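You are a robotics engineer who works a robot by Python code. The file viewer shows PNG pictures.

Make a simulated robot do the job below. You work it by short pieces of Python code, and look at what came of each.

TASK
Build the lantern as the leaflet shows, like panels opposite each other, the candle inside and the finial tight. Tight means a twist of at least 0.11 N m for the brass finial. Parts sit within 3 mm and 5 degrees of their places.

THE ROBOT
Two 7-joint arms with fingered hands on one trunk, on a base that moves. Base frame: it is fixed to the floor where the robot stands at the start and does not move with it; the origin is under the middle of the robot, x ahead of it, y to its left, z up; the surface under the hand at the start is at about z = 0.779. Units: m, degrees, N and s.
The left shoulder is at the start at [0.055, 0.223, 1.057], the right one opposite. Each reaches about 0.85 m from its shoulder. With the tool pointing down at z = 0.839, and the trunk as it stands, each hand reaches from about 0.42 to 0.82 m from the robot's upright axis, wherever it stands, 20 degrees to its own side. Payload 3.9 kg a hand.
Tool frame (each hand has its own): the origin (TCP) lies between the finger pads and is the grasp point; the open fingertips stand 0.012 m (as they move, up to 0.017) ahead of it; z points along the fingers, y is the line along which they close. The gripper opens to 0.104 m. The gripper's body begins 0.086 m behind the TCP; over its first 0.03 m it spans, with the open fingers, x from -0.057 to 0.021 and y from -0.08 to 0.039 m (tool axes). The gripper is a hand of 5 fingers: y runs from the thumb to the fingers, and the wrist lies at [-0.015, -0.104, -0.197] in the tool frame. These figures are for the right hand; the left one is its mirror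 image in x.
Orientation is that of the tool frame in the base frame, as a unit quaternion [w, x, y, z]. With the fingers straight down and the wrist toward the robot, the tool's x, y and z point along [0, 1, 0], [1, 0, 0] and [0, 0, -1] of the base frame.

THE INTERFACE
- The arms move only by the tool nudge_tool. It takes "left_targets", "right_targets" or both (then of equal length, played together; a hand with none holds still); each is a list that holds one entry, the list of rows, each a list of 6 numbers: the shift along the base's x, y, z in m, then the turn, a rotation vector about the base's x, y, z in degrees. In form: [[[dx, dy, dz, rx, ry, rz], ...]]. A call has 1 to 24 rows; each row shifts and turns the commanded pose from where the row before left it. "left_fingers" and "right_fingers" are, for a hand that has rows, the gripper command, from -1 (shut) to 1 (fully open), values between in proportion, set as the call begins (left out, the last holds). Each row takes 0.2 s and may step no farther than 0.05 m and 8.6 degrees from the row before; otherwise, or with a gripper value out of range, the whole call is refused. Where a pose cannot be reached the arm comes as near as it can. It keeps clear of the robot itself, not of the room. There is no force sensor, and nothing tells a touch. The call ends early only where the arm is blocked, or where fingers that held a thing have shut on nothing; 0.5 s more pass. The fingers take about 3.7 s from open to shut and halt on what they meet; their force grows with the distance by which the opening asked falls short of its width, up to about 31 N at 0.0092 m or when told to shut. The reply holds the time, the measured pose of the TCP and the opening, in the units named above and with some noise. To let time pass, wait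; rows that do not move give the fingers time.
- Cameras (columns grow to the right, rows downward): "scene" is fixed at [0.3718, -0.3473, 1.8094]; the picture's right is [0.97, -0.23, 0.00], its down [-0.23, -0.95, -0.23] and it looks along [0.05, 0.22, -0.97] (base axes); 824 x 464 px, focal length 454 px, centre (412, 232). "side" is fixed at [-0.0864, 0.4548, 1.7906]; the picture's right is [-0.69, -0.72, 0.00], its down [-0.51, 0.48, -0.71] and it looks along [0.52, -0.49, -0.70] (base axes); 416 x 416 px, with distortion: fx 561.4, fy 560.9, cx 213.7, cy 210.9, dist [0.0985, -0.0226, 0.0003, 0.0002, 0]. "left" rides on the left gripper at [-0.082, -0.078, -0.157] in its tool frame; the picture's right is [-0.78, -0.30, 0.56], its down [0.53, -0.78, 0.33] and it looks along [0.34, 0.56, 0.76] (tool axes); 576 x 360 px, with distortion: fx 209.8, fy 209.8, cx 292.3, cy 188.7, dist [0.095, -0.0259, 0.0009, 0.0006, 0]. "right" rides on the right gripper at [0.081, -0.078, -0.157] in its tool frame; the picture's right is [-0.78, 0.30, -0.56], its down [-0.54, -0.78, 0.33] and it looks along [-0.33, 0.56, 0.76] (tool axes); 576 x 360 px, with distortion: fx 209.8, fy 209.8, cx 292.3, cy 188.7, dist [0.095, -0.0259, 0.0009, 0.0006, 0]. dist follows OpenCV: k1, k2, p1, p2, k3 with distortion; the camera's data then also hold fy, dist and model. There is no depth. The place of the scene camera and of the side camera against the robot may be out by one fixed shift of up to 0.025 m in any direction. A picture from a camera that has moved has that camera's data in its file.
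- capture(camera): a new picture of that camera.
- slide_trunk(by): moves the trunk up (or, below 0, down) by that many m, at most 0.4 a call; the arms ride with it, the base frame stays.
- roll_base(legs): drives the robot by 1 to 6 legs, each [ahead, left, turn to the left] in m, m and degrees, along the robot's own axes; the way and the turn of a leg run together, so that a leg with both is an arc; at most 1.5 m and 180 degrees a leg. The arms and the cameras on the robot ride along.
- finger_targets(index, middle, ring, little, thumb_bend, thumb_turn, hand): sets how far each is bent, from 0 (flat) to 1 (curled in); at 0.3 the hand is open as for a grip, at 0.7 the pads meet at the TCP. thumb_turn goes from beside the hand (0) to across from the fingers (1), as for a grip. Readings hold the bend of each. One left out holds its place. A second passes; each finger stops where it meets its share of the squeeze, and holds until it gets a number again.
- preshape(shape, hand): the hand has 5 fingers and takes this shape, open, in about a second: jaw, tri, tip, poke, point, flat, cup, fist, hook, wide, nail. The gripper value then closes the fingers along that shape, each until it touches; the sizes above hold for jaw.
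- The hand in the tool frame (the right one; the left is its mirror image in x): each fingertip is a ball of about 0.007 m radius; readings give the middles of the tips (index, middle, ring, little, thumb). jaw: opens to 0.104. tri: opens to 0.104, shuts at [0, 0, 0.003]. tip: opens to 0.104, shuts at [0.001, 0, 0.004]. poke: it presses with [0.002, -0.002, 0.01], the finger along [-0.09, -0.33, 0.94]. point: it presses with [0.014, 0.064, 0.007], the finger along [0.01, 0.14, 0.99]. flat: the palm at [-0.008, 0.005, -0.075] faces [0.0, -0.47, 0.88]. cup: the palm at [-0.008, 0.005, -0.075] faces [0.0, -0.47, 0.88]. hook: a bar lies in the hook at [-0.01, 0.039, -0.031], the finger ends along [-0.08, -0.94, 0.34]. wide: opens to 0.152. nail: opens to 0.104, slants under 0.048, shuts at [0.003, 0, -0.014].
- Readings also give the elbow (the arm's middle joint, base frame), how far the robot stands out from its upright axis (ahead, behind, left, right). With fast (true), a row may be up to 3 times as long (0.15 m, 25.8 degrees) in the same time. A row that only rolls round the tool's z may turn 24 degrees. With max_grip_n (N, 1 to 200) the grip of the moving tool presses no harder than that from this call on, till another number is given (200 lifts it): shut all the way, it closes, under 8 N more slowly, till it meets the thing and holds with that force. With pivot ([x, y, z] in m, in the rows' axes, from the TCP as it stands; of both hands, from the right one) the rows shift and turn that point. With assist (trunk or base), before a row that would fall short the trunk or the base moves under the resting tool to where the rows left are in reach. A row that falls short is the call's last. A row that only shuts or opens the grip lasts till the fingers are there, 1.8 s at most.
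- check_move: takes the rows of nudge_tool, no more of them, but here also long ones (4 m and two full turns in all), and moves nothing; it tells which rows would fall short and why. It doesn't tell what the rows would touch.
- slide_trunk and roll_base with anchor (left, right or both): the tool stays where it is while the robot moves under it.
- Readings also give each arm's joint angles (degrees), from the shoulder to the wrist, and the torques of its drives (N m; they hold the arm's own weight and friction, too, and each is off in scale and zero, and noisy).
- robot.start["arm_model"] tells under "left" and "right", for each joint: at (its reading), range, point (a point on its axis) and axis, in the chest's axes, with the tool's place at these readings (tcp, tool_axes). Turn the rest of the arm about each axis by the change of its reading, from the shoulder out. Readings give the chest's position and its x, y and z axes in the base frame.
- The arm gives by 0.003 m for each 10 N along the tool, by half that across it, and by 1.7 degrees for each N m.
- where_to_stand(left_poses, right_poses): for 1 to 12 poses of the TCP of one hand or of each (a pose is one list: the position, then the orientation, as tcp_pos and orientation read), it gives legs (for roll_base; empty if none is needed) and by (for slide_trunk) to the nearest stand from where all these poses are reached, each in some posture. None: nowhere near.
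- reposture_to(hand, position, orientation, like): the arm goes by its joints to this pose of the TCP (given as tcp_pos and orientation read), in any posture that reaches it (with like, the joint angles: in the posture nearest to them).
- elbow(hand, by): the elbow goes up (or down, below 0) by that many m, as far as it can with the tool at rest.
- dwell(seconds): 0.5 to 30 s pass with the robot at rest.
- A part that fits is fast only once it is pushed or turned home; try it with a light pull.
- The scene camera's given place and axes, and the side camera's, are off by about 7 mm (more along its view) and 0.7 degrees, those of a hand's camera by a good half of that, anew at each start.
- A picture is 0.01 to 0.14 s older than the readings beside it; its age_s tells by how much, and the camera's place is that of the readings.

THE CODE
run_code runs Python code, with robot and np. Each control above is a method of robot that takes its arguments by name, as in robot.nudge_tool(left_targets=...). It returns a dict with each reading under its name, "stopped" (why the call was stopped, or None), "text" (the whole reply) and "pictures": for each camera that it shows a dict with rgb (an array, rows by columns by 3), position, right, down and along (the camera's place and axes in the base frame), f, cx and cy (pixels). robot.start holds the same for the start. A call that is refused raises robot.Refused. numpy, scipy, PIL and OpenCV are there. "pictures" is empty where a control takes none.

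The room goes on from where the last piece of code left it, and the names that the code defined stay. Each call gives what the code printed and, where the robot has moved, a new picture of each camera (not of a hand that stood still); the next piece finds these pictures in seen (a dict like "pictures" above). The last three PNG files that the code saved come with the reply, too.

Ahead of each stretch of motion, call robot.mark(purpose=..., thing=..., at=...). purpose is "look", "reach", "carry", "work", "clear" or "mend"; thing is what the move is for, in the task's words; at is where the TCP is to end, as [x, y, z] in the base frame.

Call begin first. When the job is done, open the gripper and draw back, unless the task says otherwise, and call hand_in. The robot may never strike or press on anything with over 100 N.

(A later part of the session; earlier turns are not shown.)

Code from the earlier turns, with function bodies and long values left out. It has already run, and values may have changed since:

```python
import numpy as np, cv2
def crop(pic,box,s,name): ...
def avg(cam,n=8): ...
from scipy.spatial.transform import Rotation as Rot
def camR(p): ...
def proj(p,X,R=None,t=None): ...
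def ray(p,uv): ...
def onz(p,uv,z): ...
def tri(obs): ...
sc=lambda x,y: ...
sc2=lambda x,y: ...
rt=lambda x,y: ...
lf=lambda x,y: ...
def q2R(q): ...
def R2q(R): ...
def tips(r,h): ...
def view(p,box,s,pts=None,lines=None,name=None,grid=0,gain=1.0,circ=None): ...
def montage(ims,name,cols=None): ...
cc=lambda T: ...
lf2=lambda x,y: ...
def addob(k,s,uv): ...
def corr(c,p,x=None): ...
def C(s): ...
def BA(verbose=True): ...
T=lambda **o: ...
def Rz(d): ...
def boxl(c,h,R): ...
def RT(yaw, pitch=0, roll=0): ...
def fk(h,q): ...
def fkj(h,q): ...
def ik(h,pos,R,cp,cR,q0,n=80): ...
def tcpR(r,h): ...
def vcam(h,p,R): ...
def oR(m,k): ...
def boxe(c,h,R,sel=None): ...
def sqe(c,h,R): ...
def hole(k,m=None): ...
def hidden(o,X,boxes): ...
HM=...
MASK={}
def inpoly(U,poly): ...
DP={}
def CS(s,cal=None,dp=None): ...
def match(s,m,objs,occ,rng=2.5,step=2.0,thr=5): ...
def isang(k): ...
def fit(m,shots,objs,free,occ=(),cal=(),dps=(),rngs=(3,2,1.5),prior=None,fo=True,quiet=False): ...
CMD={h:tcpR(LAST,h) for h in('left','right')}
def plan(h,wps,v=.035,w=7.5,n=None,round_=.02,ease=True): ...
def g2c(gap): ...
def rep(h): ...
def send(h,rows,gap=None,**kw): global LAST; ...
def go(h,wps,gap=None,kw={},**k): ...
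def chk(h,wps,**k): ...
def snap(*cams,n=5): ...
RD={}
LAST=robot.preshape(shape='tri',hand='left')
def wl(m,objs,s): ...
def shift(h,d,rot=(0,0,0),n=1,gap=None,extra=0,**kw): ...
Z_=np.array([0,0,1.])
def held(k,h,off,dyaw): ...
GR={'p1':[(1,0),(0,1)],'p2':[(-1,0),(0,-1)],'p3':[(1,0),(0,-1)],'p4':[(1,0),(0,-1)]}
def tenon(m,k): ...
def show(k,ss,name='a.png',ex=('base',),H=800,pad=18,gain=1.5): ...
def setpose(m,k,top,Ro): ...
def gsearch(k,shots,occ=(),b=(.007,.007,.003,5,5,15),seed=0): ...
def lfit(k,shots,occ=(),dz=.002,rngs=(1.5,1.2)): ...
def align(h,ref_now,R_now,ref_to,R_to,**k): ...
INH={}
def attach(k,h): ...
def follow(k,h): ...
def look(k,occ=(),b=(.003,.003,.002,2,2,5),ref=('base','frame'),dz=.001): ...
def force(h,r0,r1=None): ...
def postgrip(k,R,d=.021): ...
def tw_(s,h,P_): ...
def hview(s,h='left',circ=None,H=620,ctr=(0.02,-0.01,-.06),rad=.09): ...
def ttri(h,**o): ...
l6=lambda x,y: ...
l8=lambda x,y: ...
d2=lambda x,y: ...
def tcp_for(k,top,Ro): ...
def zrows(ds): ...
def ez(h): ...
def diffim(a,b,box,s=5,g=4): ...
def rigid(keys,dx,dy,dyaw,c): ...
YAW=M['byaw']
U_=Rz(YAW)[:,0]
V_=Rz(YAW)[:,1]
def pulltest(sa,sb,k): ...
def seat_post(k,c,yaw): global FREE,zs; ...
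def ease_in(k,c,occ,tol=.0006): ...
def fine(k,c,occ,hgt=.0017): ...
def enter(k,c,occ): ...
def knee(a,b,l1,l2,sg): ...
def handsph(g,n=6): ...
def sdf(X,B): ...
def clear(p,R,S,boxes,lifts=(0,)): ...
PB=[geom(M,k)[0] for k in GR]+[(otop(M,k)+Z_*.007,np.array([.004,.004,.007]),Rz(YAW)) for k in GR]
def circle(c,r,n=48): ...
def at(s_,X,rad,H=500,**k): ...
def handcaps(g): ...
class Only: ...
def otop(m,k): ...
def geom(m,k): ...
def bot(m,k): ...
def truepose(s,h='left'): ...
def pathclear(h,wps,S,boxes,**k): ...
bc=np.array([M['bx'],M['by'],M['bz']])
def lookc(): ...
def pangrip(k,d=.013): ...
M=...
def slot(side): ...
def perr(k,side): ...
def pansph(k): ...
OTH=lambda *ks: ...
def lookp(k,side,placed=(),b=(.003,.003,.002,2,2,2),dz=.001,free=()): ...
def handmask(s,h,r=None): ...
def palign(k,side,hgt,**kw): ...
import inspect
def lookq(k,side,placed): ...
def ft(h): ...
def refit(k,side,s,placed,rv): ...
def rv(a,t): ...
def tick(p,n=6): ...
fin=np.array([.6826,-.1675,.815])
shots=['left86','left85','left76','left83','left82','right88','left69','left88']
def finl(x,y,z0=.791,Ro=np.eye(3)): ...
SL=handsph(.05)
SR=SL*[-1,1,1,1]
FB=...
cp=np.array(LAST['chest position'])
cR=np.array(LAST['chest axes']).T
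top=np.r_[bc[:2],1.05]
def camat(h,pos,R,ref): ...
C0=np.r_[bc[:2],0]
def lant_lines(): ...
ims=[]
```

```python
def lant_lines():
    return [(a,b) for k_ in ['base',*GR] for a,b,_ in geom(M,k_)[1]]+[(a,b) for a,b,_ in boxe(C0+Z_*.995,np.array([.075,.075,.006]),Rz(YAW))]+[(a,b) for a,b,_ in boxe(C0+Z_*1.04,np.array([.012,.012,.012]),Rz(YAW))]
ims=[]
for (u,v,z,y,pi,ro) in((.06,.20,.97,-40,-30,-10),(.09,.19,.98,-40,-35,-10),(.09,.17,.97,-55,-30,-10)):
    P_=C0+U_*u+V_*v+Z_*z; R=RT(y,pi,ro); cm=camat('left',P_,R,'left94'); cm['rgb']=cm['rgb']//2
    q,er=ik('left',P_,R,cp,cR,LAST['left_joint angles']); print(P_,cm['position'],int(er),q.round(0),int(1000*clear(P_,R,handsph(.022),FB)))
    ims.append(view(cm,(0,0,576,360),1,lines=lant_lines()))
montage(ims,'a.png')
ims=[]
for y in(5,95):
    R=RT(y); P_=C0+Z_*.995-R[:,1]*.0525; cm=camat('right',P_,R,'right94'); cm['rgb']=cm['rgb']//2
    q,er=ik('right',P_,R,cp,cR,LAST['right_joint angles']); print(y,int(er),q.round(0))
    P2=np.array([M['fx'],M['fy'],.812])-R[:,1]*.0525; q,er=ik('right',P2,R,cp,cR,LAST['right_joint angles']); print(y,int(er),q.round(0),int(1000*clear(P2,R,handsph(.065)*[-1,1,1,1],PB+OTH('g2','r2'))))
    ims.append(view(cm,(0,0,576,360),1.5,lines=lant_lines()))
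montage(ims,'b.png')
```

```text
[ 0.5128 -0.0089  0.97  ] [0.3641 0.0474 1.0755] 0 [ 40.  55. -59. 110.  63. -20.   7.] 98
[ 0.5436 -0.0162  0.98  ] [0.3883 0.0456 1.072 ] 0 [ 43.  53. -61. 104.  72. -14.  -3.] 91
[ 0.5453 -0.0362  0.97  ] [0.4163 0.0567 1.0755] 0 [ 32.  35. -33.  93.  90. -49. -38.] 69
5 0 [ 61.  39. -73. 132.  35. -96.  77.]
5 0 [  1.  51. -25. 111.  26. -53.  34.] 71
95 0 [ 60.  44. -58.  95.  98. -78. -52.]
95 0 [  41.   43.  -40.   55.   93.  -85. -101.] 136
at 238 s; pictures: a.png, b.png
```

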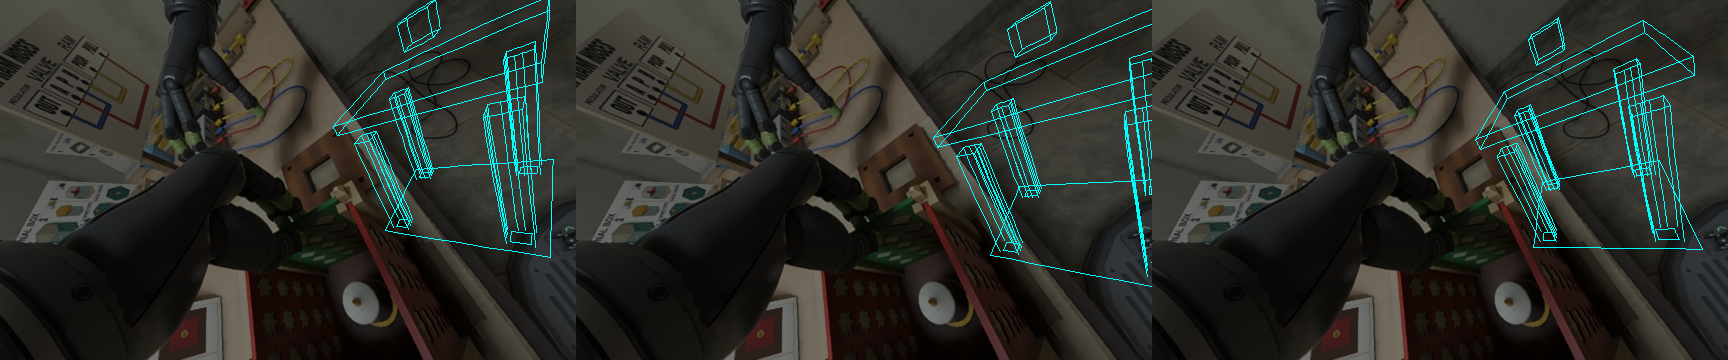

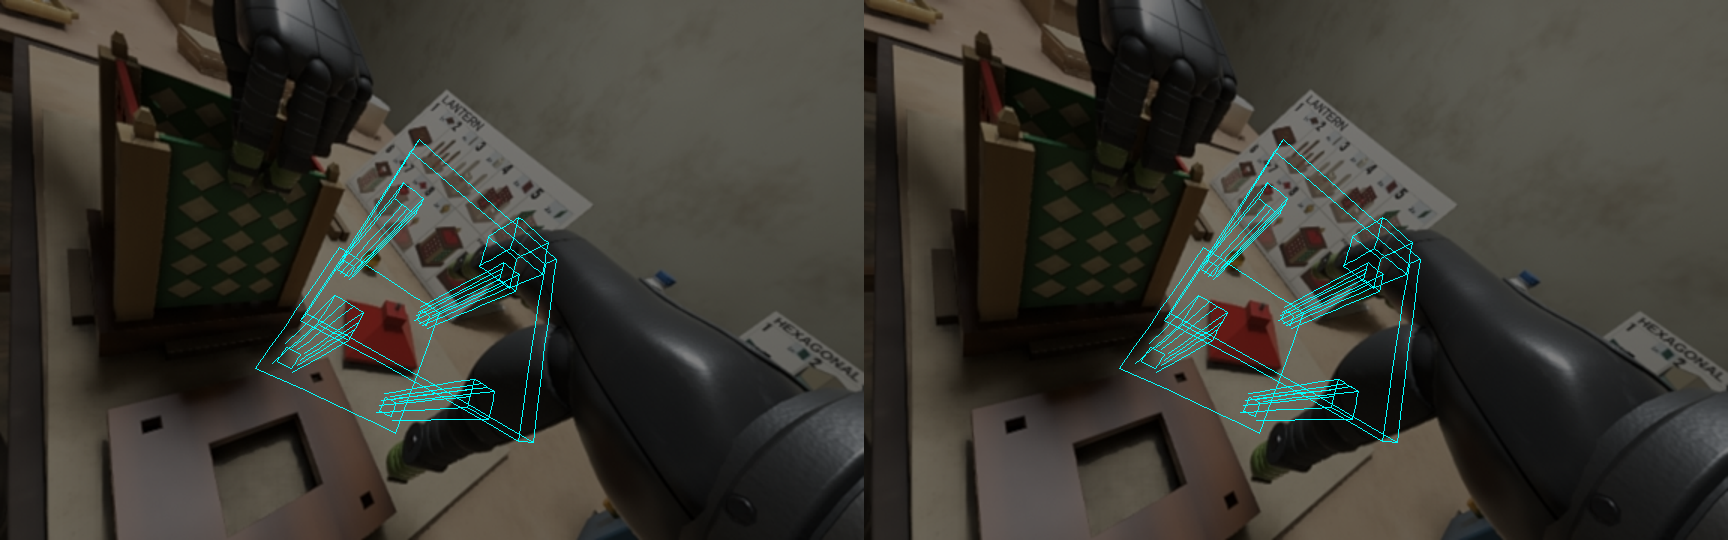

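```python
PL=C0+U_*.085+V_*.17+Z_*.975; RL=RT(-58,-32,-10)
p=CMD['left'][0]
wps=[(p+Z_*.075,None),(np.r_[PL[:2]-V_[:2]*.03,1.04],RT(-65,-20,-7)),(PL,RL)]
m=pathclear('left',wps,handsph(.026),PB+OTH('r1','r2','g1'),v=.035,round_=.03); r=chk('left',wps,v=.035,round_=.03)
assert m>10 and 'every row' in r['text']
robot.mark(purpose='clear',thing='green panel',at=[float(a) for a in PL])
go('left',wps,v=.035,round_=.03)
s=snap('left','right','side','scene',n=6)
fit(M,s[:2],['base','frame',*GR],[],occ=['r1','c','g1','g2','r2'],dps=s[:2],rngs=(4,2.5,1.5))
M2=fit(M,s[:2],['base','frame',*GR],[k_+a for k_ in GR for a in('x','y','a','b')],occ=['r1','c','g1','g2','r2'],rngs=(2,1.5))
print([( (otop(M2,k_)-otop(M,k_))*1000).round(1) for k_ in GR],[((otop(M2,k_)-hole(c_))*1000).round(1) for k_,c_ in zip(GR,('mm','pm','mp','pp'))])
montage([at(a,C0+Z_*.92,.14,H=900,lines=wl(M,[*GR,'base'],a),gain=1.3) for a in s[:2]],'a.png')
```

```text
clearance mm [23, 35, 50, 51, 53, 42, 40, 49, 59, 73, 75, 75, 78]
13 every row is in reach
left fingertips at the last pose, as now bent (base frame): [[0.541, -0.055, 0.982], [0.557, -0.047, 0.979], [0.552, 0.01, 1.014], [0.561, 0.021, 1.017], [0.532, -0.024, 0.961]]
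left t 241.6 tcp [ 0.5409 -0.0372  0.9733] err mm [ 0.6 -0.6 -1.7] rot [-0.33 -0.11  0.67] gap 0.0221 stopped None
   q [46.3, 45.9, -58.2, 92.6, 114.1, -32.7, -49.1] tq [15.71, 2.67, 6.45, 1.35, -0.06, 0.27, -0.16]
shots ['left96', 'right96', 'side96', 'scene96']
{'left96': (336, 0.18), 'right96': (871, 0.21)}

left96 [-0.5192 -0.6546 -0.2879] [ 0.0763 -0.0757 -0.1304]
right96 [-0.5937 -1.038  -0.124 ] [-0.0067 -0.0134  0.0715]
{'left96': (337, 0.13), 'right96': (876, 0.17)}
p1x 419.4±0.1; p1y -275.2±0.3; p1a -2.51±0.63; p1b 0.30±0.10; p2x 531.0±0.3; p2y -264.2±0.6; p2a 0.27±0.79; p2b 0.69±1.25; p3x 409.9±0.1; p3y -162.7±0.3; p3a -1.02±0.55; p3b 0.16±0.09; p4x 521.2±0.3; p4y -152.3±0.5; p4a -0.41±0.46; p4b 0.73±1.08
[array([-0. , -1.2,  0. ]), array([0.1, 0.1, 0. ]), array([ 0.1, -0.2,  0. ]), array([-0.2,  0.4,  0. ])] [array([ -0.1,  -1.4, 149.7]), array([  0.1,  -0. , 149.7]), array([ -0. ,  -0.3, 149.7]), array([ -0.1,   0.5, 149.6])]
at 242 s; pictures: scene, left, side, a.png
```

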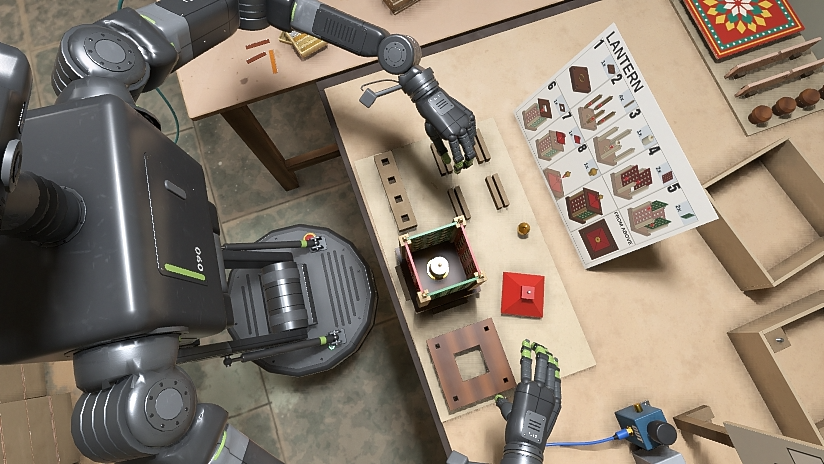

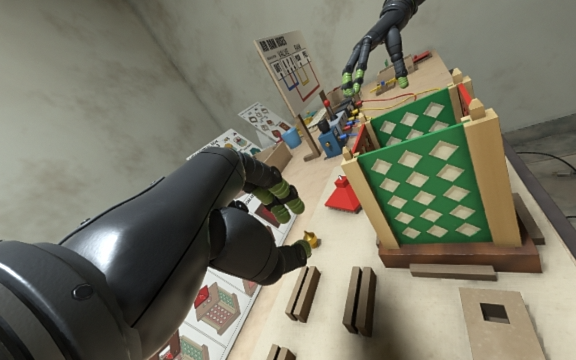

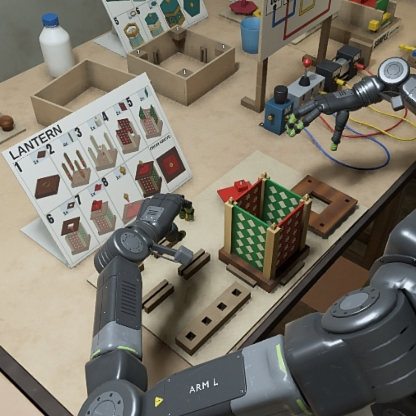

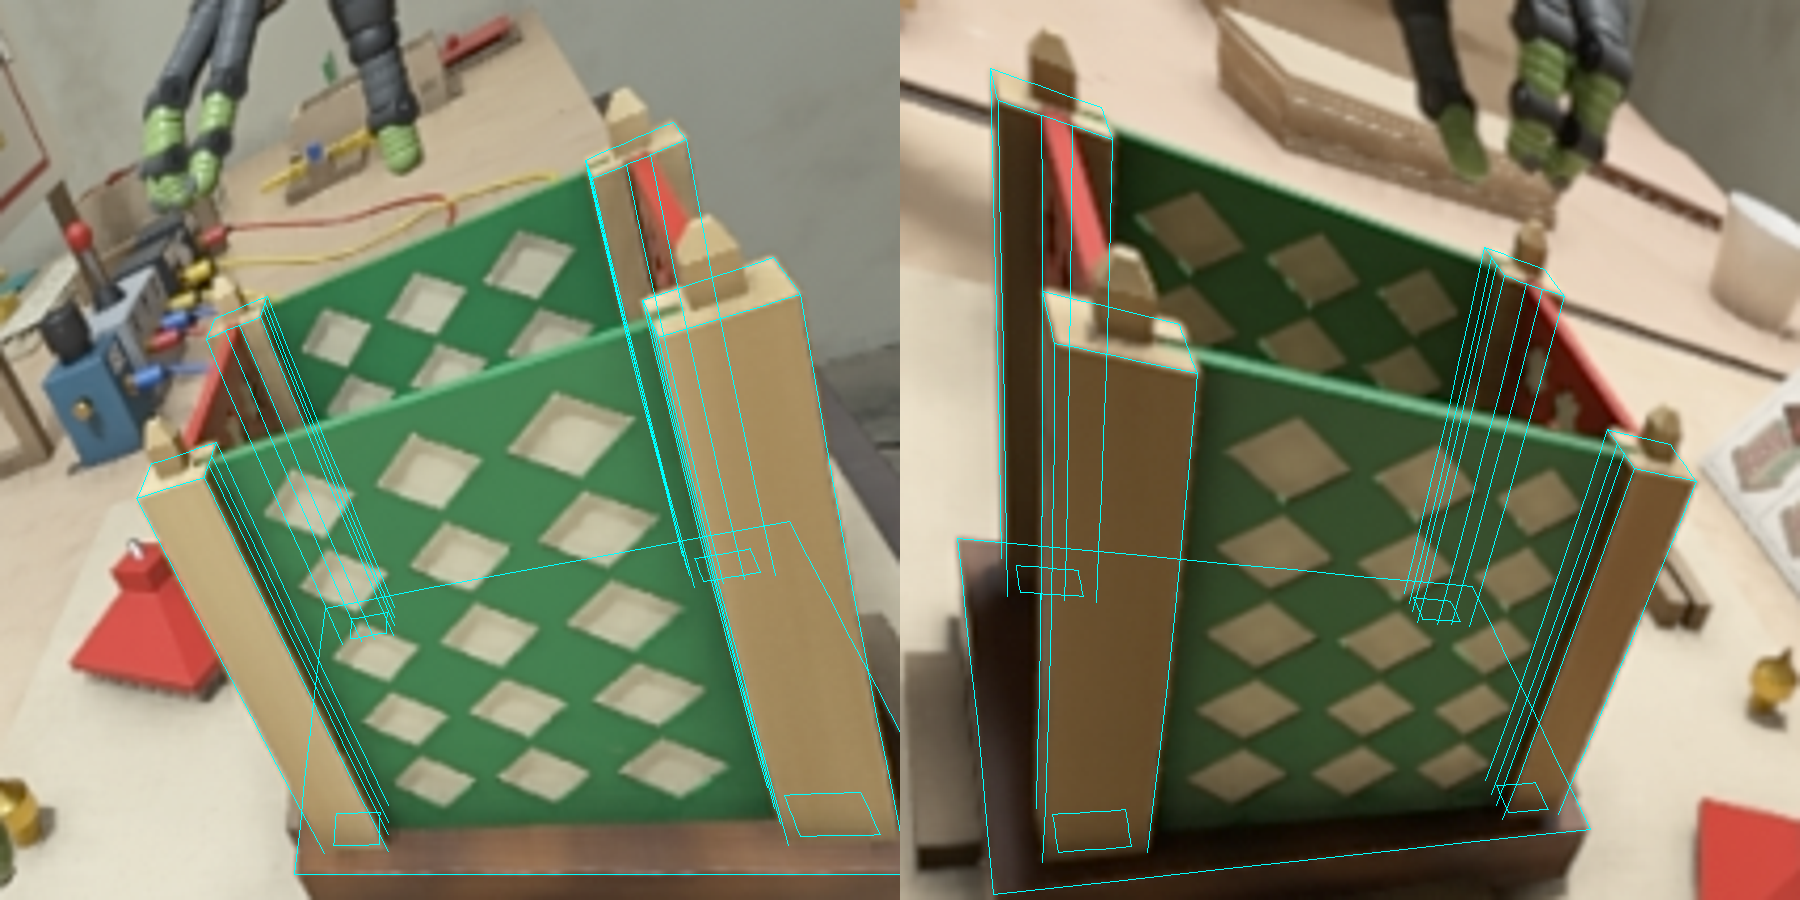

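```python
Rf=Rz(M['fyaw']); ct=np.array([M['fx'],M['fy'],M['fz']])
Rg=RT(M['fyaw']+90,-2); pg=ct-Rf[:,1]*.0524; pg[2]=.812
robot.mark(purpose='reach',thing='top frame',at=[float(a) for a in pg])
LAST=robot.preshape(shape='tri',hand='right'); rep('right')
wps=[(pg+Z_*.09,Rg),(pg+Z_*.035,Rg)]
r=chk('right',wps+[(pg,Rg)],v=.03)
assert 'every row' in r['text']
go('right',wps,gap=.066,v=.03,round_=.03)
ft('right')
s=snap('right',n=6)
MASK[s[0]]=[HM['right']]
fit(M,s,['base','frame',*GR],[],occ=['r1','c','g1','g2','r2'],dps=s,rngs=(4,2.5,1.5))
tp,tR=truepose(s[0],'right'); print('true tcp rel',((tp-ct)@Rf*1000).round(1),np.degrees(Rot.from_matrix(Rg.T@tR).as_rotvec()))
montage([at(s[0],ct,.13,H=900,lines=wl(M,['frame'],s[0]),gain=1.3)],'a.png')
```

```text
right t 242.5 tcp [ 0.5408 -0.4443  0.97  ] err mm [-1.   1.1  0.6] rot [-0.14 -0.04 -0.13] gap 0.1021 stopped None
   q [25.3, 43.9, -5.1, 77.5, 99.2, -73.6, -56.0] tq [10.32, 10.17, 5.98, 4.87, 0.96, 0.36, 0.02]
12 every row is in reach
right fingertips at the last pose, as now bent (base frame): [[0.48, -0.417, 0.811], [0.498, -0.415, 0.811], [0.52, -0.482, 0.864], [0.532, -0.482, 0.868], [0.499, -0.533, 0.809]]
right t 245.4 tcp [ 0.4925 -0.4757  0.8484] err mm [-2.  -0.8  1.4] rot [-0.17  0.01  0.33] gap 0.066 stopped None
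   q [37.3, 41.0, -25.4, 59.5, 85.4, -94.0, -97.5] tq [11.99, 8.0, 5.3, 4.73, 0.63, -0.21, 0.03]
0.066 [[9.2, 39.8, 4.2], [-9.1, 39.2, 3.8], [-24.6, -6.7, -54.9], [-37.5, -8.8, -62.2], [1.0, -40.5, 3.5]]
shots ['right97']
{'right97': (529, 0.16)}

right97 [ 0.267   0.3641 -0.126 ] [-0.0586  0.1554  0.0004]
true tcp rel [ -1.2 -53.4  34. ] [ 0.1255 -0.0985 -0.247 ]
at 245 s; pictures: scene, right, side, a.png
```

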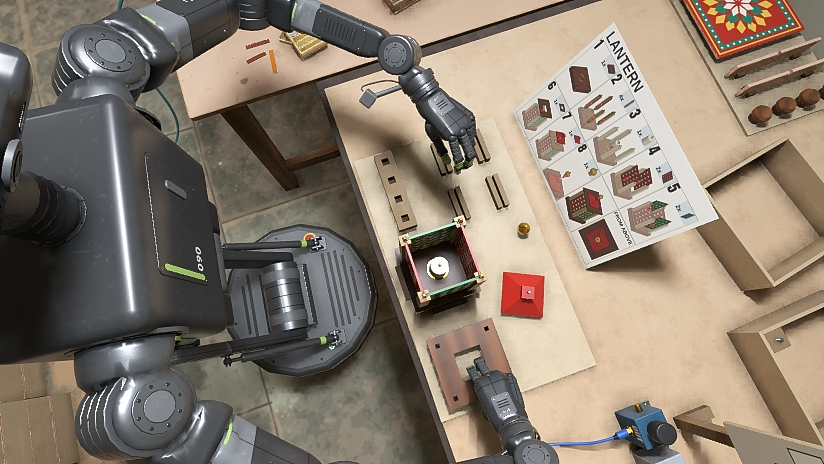

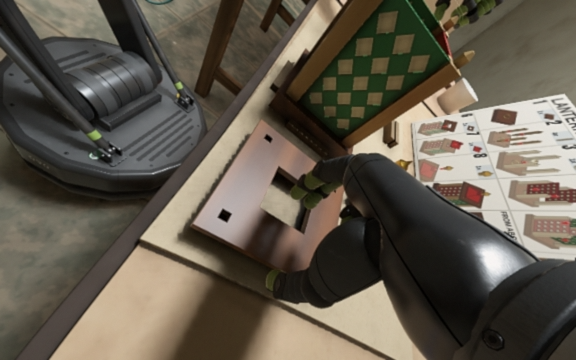

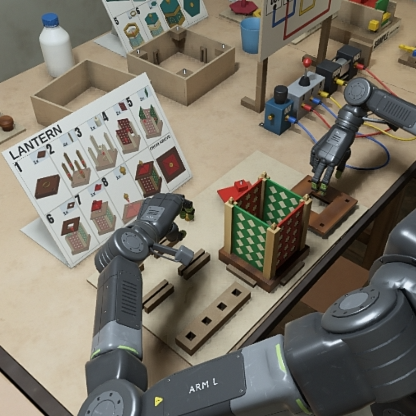

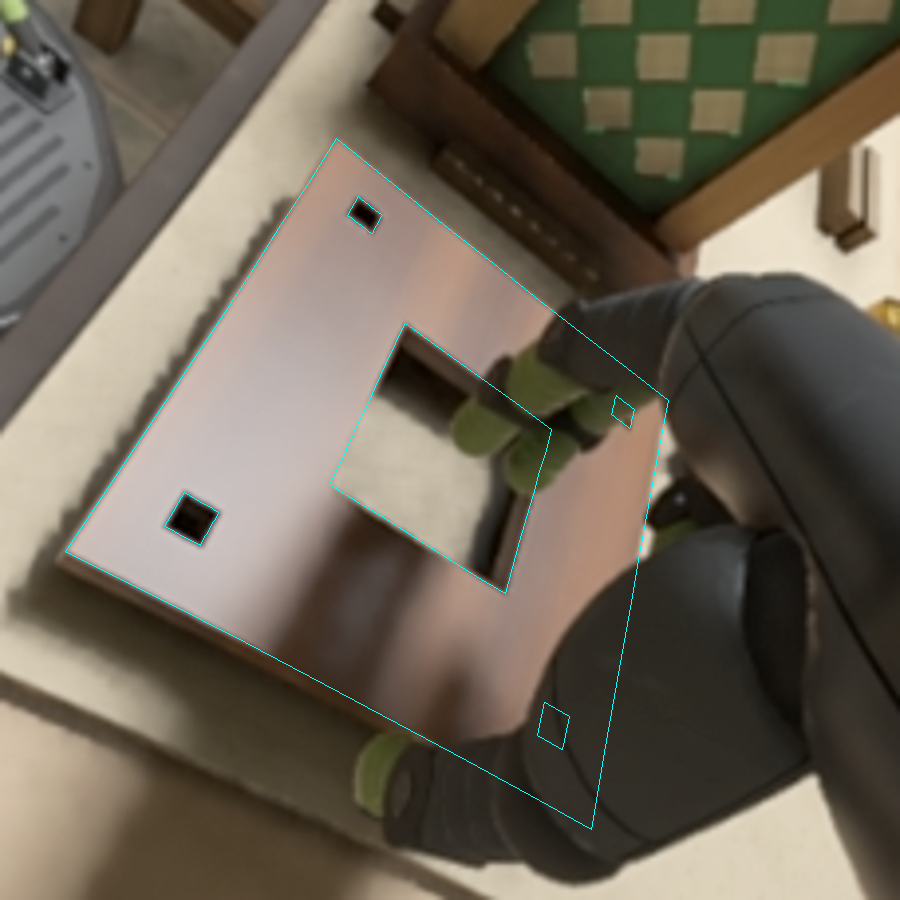

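```python
def sq(c_,h,R,dz): return [(a-Z_*dz,b-Z_*dz) for a,b,_ in sqe(c_,h,R)]
def stub(L,t0,t1): return [(a+(b-a)*t0,a+(b-a)*t1) for a,b in L]
L=stub(sq(ct,.03,Rf,.008),.1,.25)+stub(sq(ct,.03,Rf,.010),.4,.55)+stub(sq(ct,.03,Rf,.012),.7,.85)+sq(ct,.03,Rf,0)
montage([at(a,ct,.045,H=900,lines=L,gain=1.8) for a in('right97','right96')],'a.png')
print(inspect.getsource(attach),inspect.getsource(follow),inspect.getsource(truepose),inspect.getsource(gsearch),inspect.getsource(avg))
```

```text
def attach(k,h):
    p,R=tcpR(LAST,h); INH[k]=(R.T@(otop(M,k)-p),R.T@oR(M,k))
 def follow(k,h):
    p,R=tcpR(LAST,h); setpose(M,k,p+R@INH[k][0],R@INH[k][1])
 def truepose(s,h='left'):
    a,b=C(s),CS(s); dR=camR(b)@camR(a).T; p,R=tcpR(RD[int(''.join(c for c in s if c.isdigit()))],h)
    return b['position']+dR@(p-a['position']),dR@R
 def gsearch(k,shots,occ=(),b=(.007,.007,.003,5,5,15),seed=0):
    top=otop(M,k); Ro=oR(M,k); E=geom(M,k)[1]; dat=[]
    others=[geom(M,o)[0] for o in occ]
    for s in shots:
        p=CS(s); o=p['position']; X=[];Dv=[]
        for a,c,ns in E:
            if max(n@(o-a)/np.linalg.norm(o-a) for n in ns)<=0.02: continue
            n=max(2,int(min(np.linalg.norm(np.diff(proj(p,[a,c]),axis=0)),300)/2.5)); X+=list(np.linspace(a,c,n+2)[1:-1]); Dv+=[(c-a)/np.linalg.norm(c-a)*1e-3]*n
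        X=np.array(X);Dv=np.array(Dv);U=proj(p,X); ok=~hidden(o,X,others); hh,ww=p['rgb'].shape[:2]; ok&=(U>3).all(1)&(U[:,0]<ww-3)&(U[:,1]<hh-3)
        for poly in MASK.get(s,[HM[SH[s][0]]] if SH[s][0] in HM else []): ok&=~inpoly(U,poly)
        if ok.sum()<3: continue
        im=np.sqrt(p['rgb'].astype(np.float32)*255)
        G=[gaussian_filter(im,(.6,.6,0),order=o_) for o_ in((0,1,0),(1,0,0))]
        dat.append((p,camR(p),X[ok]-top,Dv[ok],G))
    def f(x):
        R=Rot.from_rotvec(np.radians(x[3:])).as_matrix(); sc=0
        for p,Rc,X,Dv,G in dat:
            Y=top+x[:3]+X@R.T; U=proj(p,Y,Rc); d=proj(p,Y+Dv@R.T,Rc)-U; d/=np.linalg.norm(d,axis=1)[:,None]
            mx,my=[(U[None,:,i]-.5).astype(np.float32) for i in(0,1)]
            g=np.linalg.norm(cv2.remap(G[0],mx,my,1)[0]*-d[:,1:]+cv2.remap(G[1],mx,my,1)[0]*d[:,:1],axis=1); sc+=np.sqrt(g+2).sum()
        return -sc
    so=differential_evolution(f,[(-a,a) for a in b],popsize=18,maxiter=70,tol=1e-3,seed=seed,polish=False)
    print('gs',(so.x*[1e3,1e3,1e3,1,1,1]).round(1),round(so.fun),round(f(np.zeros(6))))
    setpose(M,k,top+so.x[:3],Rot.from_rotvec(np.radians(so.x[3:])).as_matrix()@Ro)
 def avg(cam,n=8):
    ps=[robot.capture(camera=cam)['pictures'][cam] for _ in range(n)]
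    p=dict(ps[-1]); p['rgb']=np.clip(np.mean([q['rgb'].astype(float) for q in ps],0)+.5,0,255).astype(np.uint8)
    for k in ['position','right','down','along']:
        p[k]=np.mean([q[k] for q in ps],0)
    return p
at 245 s; pictures: a.png
```

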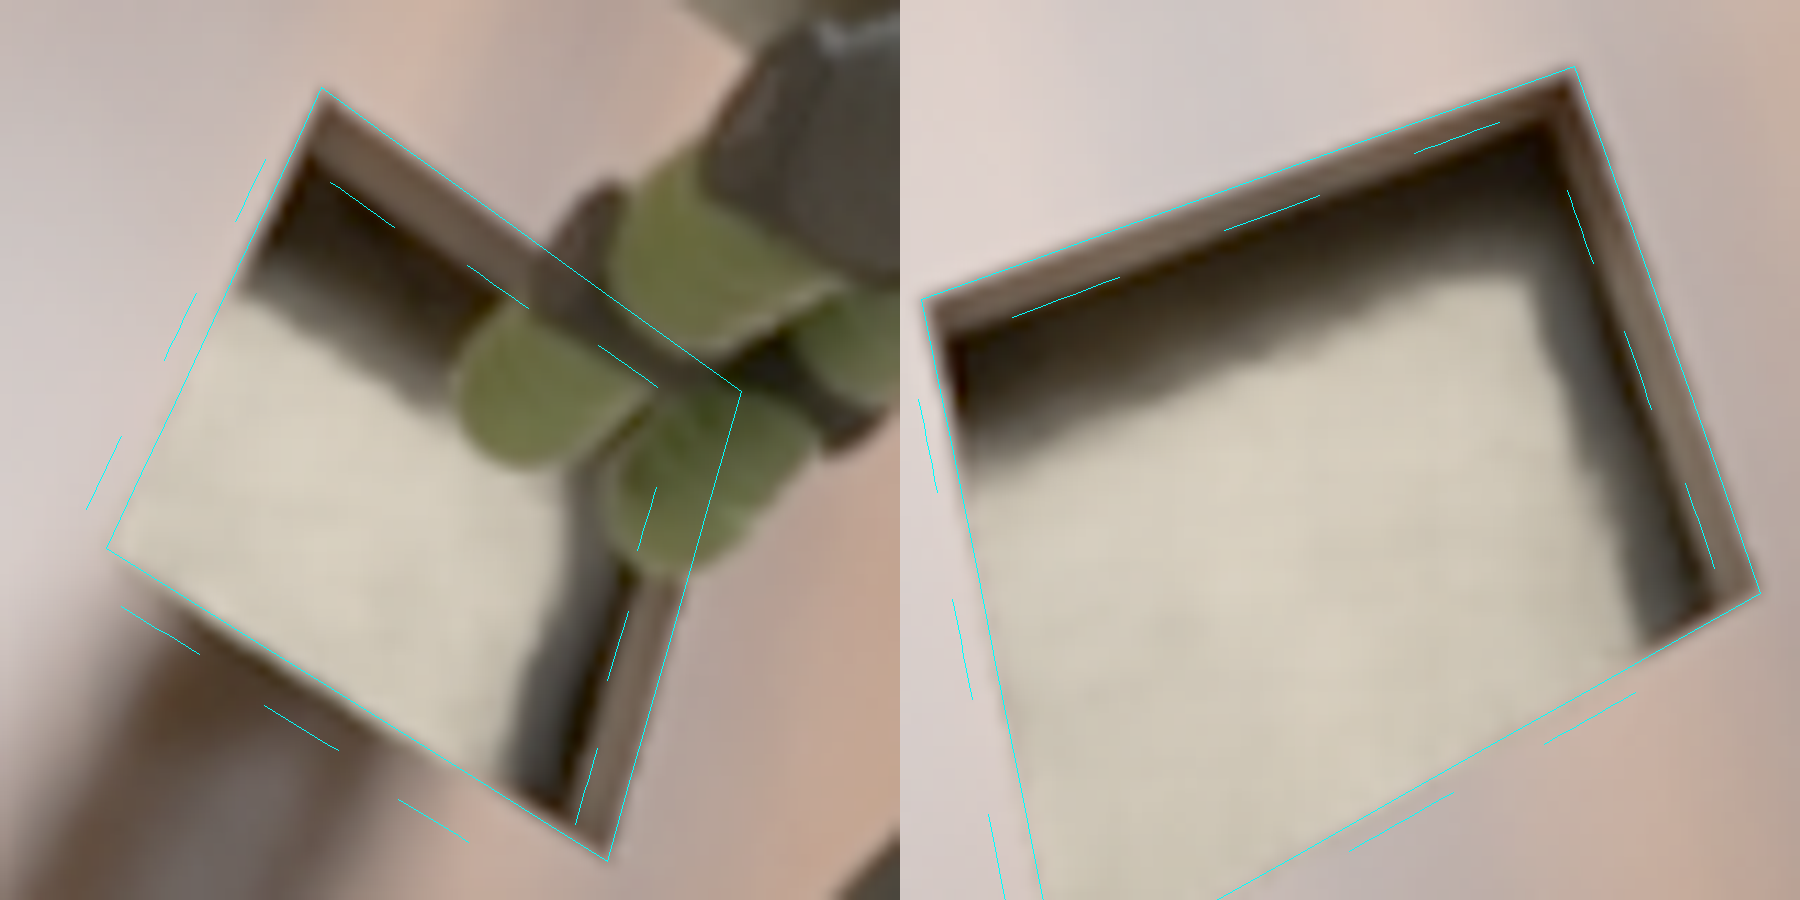

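```python
M['ft']=.010
pg2=pg+U_*.001+V_*.001; pg2[2]=.8114
go('right',[(pg2,Rg)],v=.012,gap=.06)
s=snap('right',n=6)
fit(M,s,['base','frame',*GR],[],occ=['r1','c','g1','g2','r2'],dps=s,rngs=(3,2,1.5),quiet=True)
tp,tR=truepose(s[0],'right'); rel=(tp-ct)@Rf*1000; print('true tcp rel',rel.round(1),np.degrees(Rot.from_matrix(Rg.T@tR).as_rotvec()))
if abs(rel[2]+1.6)<1.2:
    send('right',[[0.]*6],gap=0,max_grip_n=18); ft('right')
    s+=snap('right',n=6); DP[s[1]]=DP[s[0]]
montage([at(a,ct-V_*.02,.11,H=900,lines=wl(M,['frame'],a),gain=1.3) for a in s],'a.png')
```

```text
right t 246.7 tcp [ 0.4949 -0.4734  0.812 ] err mm [-0.5  0.4  0.6] rot [-0.17  0.13  0.22] gap 0.0601 stopped None
   q [37.4, 38.2, -26.4, 52.8, 83.7, -91.3, -102.6] tq [12.4, 7.57, 4.46, 4.25, 0.68, -0.16, 0.01]
shots ['right98']
true tcp rel [  2.2 -51.7  -1.9] [ 0.1572  0.0337 -0.1619]
right t 248.5 tcp [ 0.495  -0.4732  0.8121] err mm [-0.4  0.6  0.7] rot [-0.17  0.02  0.22] gap 0.0381 stopped None
   q [37.4, 38.2, -26.4, 52.9, 83.6, -91.3, -102.6] tq [11.52, 8.41, 4.79, 4.81, 0.73, -0.17, 0.05]
0.0381 [[9.2, 25.9, 4.3], [-8.9, 24.9, 3.4], [-24.7, -7.0, -59.9], [-36.2, -7.8, -66.5], [0.9, -29.1, 3.6]]
shots ['right99']
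at 248 s; pictures: scene, right, side, a.png
```

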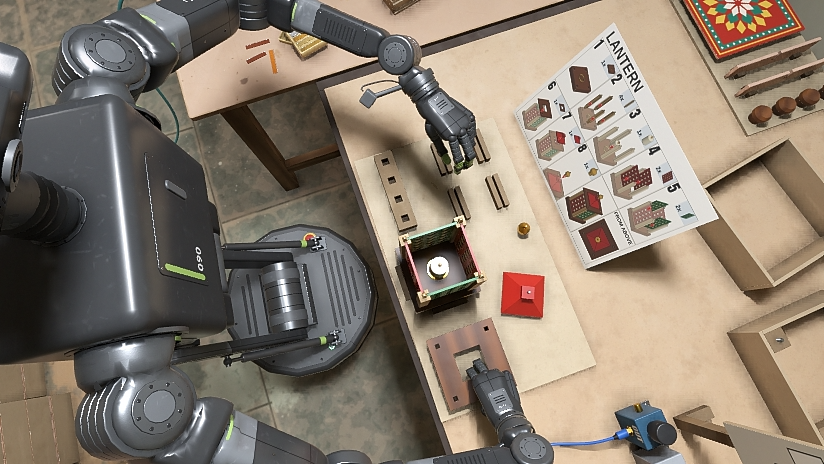

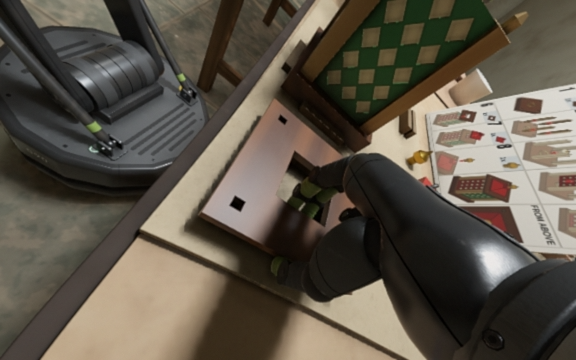

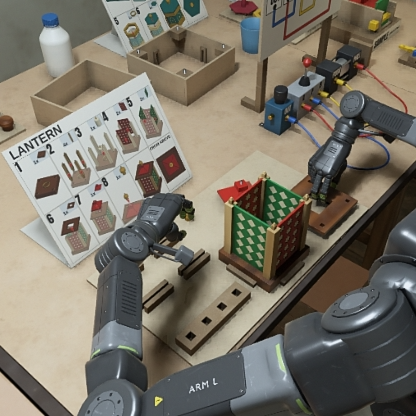

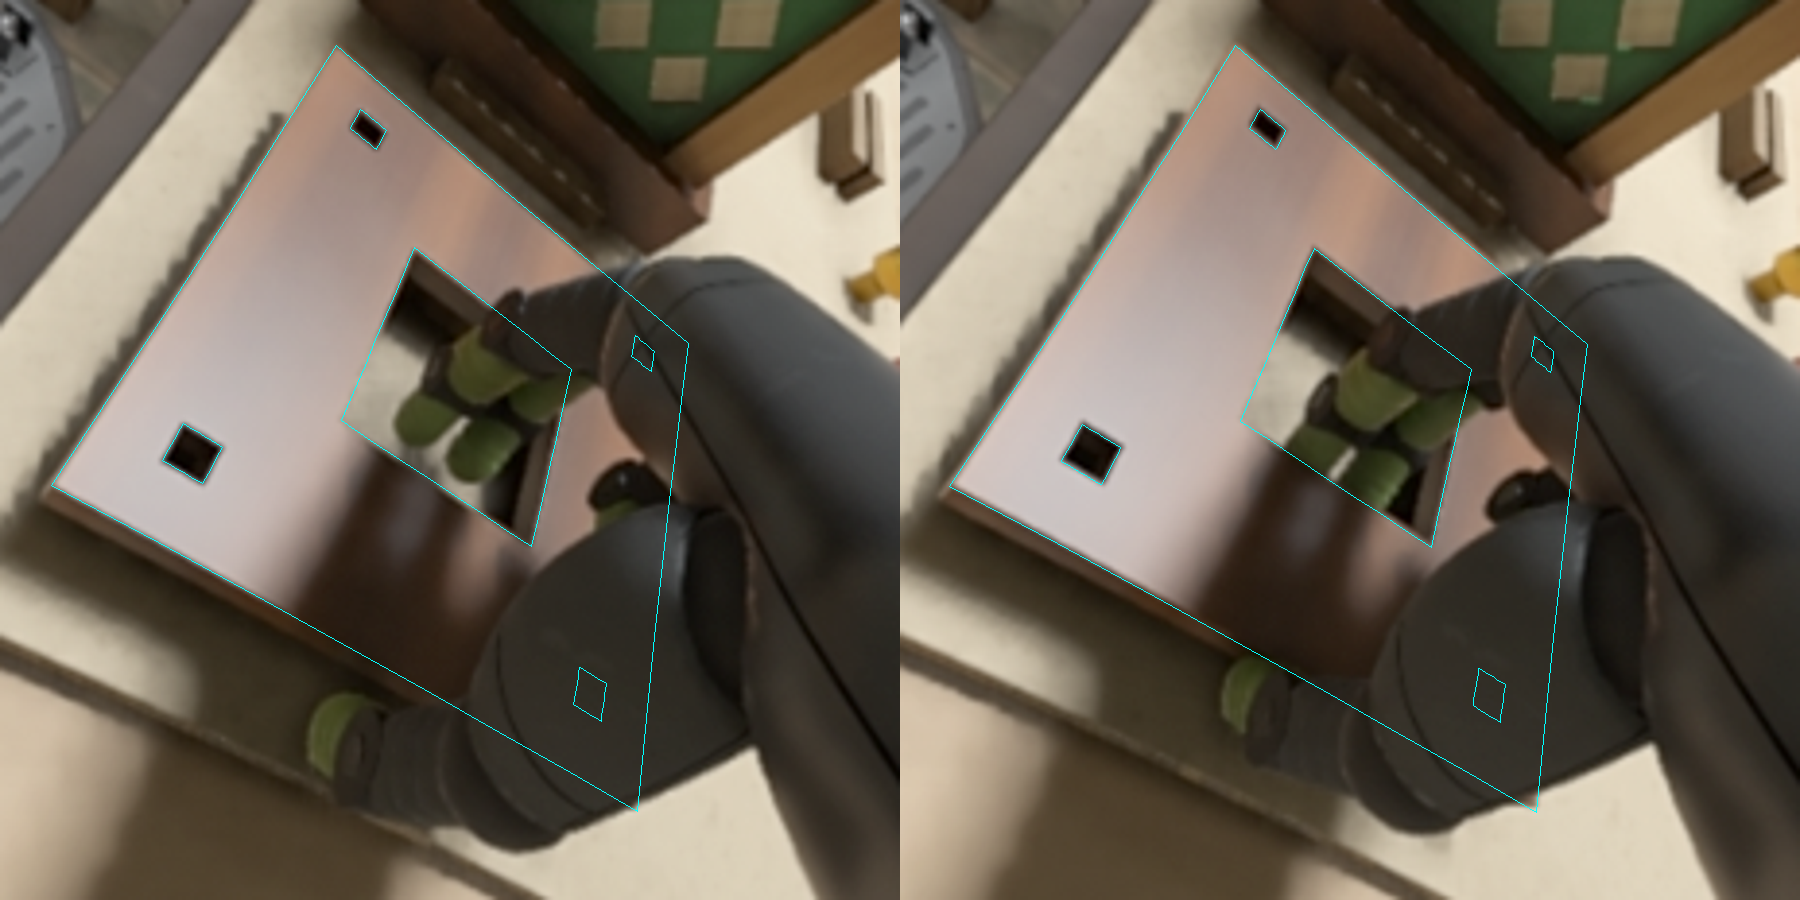

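```python
robot.mark(purpose='carry',thing='top frame',at=[float(a) for a in C0-V_*.052+Z_*.977])
r0=LAST
send('right',zrows([.003,.006,.007,.005])); force('right',r0); ft('right')
FK=['fx','fy','fz','fyaw','fa','fb']; M.setdefault('fa',0); M.setdefault('fb',0)
def gpose(pre,m=None):
    m=m or M; return np.array([m[pre+'x'],m[pre+'y'],m[pre+'z']]),Rot.from_euler('ZXY',[m[pre+'yaw'],m.get(pre+'a',0),m.get(pre+'b',0)],degrees=True).as_matrix()
def spose(pre,p_,R_):
    e_=Rot.from_matrix(R_).as_euler('ZXY',degrees=True); M.update({pre+'x':p_[0],pre+'y':p_[1],pre+'z':p_[2],pre+'yaw':e_[0],pre+'a':e_[1],pre+'b':e_[2]})
def att2(pre,shot):
    tp,tR=truepose(shot,'right'); p_,R_=gpose(pre); INH[pre]=(tR.T@(p_-tp),tR.T@R_)
def fol2(pre,shot):
    tp,tR=truepose(shot,'right'); spose(pre,tp+tR@INH[pre][0],tR@INH[pre][1])
att2('f','right99'); print(INH['f'][0])
s=snap('right',n=6); DP[s[0]]=DP['right99']; fol2('f',s[0])
fit(M,s,['base',*GR],[],occ=['frame','r1','g1','g2','r2'],dps=s,rngs=(3,2,1.5),quiet=True); fol2('f',s[0])
M.update(fit(M,s,['frame'],FK,rngs=(5,3,2,1.5))); att2('f',s[0]); print(INH['f'][0])
montage([at(a,ct-V_*.02,.13,H=900,lines=wl(M,['frame'],a),gain=1.3) for a in s],'a.png')
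```

```text
right t 249.7 tcp [ 0.4955 -0.474   0.8332] err mm [ 0.1 -0.2  0.8] rot [-0.05 -0.09  0.22] gap 0.0372 stopped None
   q [37.3, 39.6, -25.5, 56.6, 84.5, -92.9, -99.7] tq [11.91, 8.32, 5.82, 4.28, 1.09, -0.25, -0.03]
   ext F [-0.3  1.7 -0.7] T [-0.63 -0.03 -0.05]
0.0372 [[7.7, 24.9, 3.9], [-9.0, 24.8, 4.1], [-25.4, -5.0, -64.9], [-36.8, -6.2, -71.7], [0.9, -29.1, 3.6]]
[ 0.0022  0.0515 -0.0002]
shots ['right100']
{'right100': (232, 0.13)}
fx 490.3±0.1; fy -423.7±0.3; fz 835.7±0.4; fyaw 4.75±0.09; fa -0.28±0.20; fb 0.82±0.26
[ 0.0015  0.0521 -0.0007]
at 250 s; pictures: scene, right, side, a.png
```

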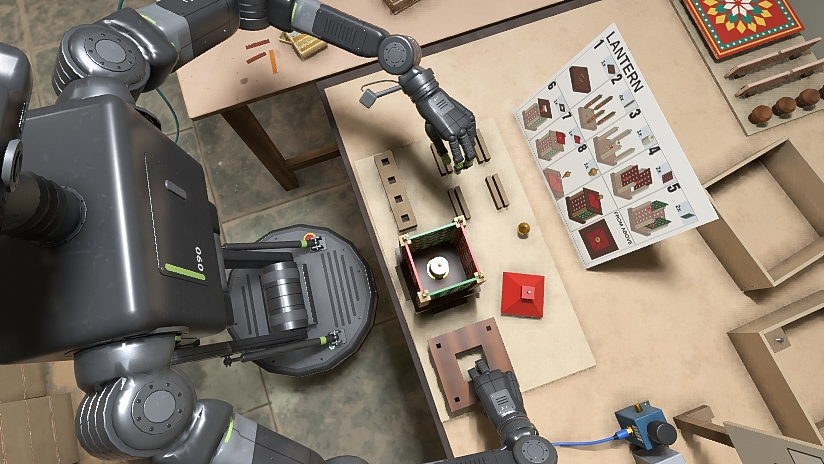

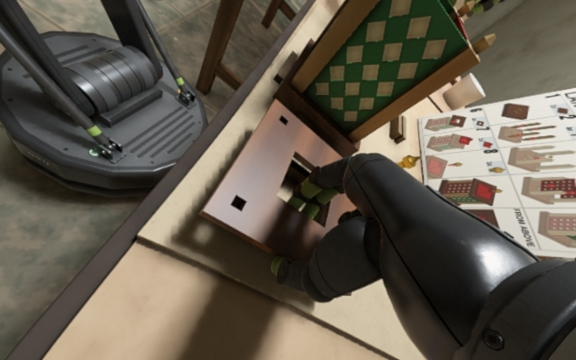

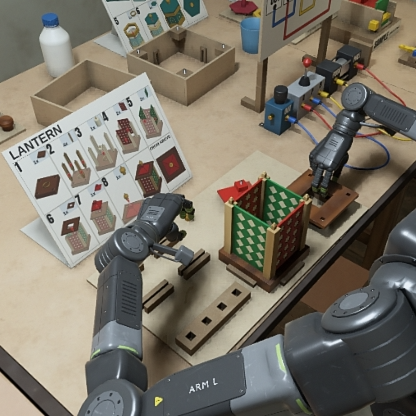

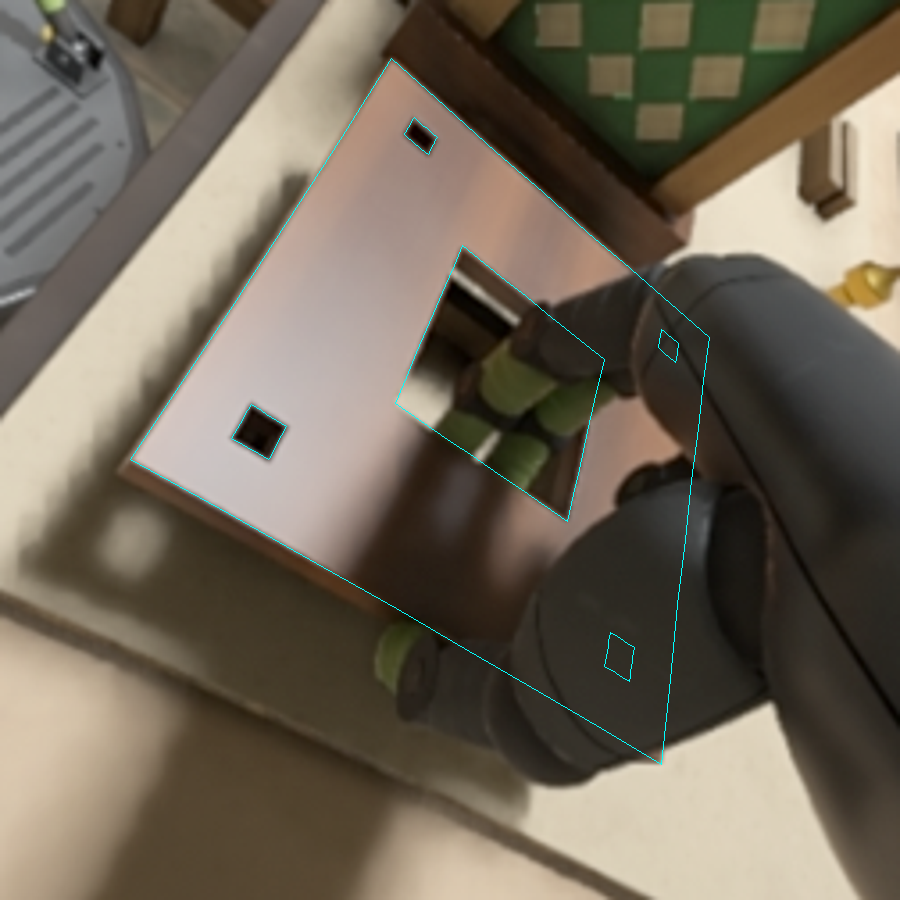

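```python
def cmd_for(pre,pt_,Rt_,h='right'):
    p_,R_=gpose(pre); dR=Rt_@R_.T; pc,Rc=CMD[h]
    return pt_+dR@(pc-p_),dR@Rc
pt,Rt=cmd_for('f',C0+Z_*1.0,Rz(YAW)); print(pt)
p=CMD['right'][0]
wps=[(np.r_[p[:2],1.04],Rt),(np.r_[pt[:2],1.035],Rt),(pt,Rt)]
FS=np.array([np.r_[INH['f'][0]+INH['f'][1]@[x,y,-.008],.003] for x in np.linspace(-.075,.075,16) for y in np.linspace(-.09,.075,17)])
m=pathclear('right',wps,FS,PB+OTH('r1','r2','g1','g2'),v=.025,round_=.03); r=chk('right',wps,v=.025,round_=.03)
assert m>=4 and 'every row' in r['text']
go('right',wps,v=.025,round_=.03); ft('right')
def lookf(rn=(4,2.5,1.5)):
    s=snap('left','right',n=6); DP[s[0]]=DP['left96'].copy(); fol2('f',s[1]); handmask(s[0],'right')
    fit(M,s,['base',*GR],[],occ=['frame','r1','g1','g2','r2'],dps=s,rngs=(3,2,1.5),quiet=True)
    M.update(fit(M,s,['frame','base',*GR],FK,occ=['r1','g1','g2','r2'],dps=s[1:],rngs=rn)); att2('f',s[1])
    p_,R_=gpose('f'); print('frame err',((p_-C0-Z_*.9787)@Rz(YAW)*1000).round(1),np.degrees(Rot.from_matrix(Rz(YAW).T@R_).as_rotvec()).round(2))
    montage([at(a,C0+Z_*.97,.12,H=900,lines=wl(M,['frame',*GR],a),gain=1.3) for a in s],'a.png'); return s
s=lookf()
```

```text
[ 0.4757 -0.2634  0.9965]
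clearance mm [65, 65, 65, 65, 65, 65, 65, 71, 79, 77, 63, 51, 47, 47, 46, 46, 45, 42, 30, 14, 5]
21 every row is in reach
right fingertips at the last pose, as now bent (base frame): [[0.465, -0.239, 0.994], [0.482, -0.237, 0.994], [0.5, -0.268, 1.062], [0.512, -0.268, 1.068], [0.478, -0.292, 0.993]]
right t 255.0 tcp [ 0.4756 -0.2617  0.9964] err mm [-0.1  1.7 -0.1] rot [-0.26  0.24 -0.14] gap 0.0374 stopped None
   q [47.4, 36.1, -37.3, 95.8, 88.5, -89.8, -52.2] tq [13.06, 4.02, 7.18, 4.45, 0.9, 0.45, 0.02]
0.0374 [[8.8, 24.9, 4.4], [-9.0, 24.8, 4.1], [-25.5, -4.5, -65.8], [-36.8, -6.2, -71.7], [0.9, -29.1, 3.6]]
shots ['left101', 'right101']
{'left101': (567, 0.11), 'right101': (396, 0.21)}
fx 470.4±0.1; fy -212.1±0.2; fz 1000.1±0.1; fyaw 5.17±0.09; fa -0.39±0.06; fb 0.01±0.07
right101 [ 0.2031  0.4323 -0.8549] [-0.1803  0.0823  0.1521]
frame err [ 0.1  1.2 21.4] [-0.39  0.01  0.19]
at 255 s; pictures: scene, right, side, a.png
```

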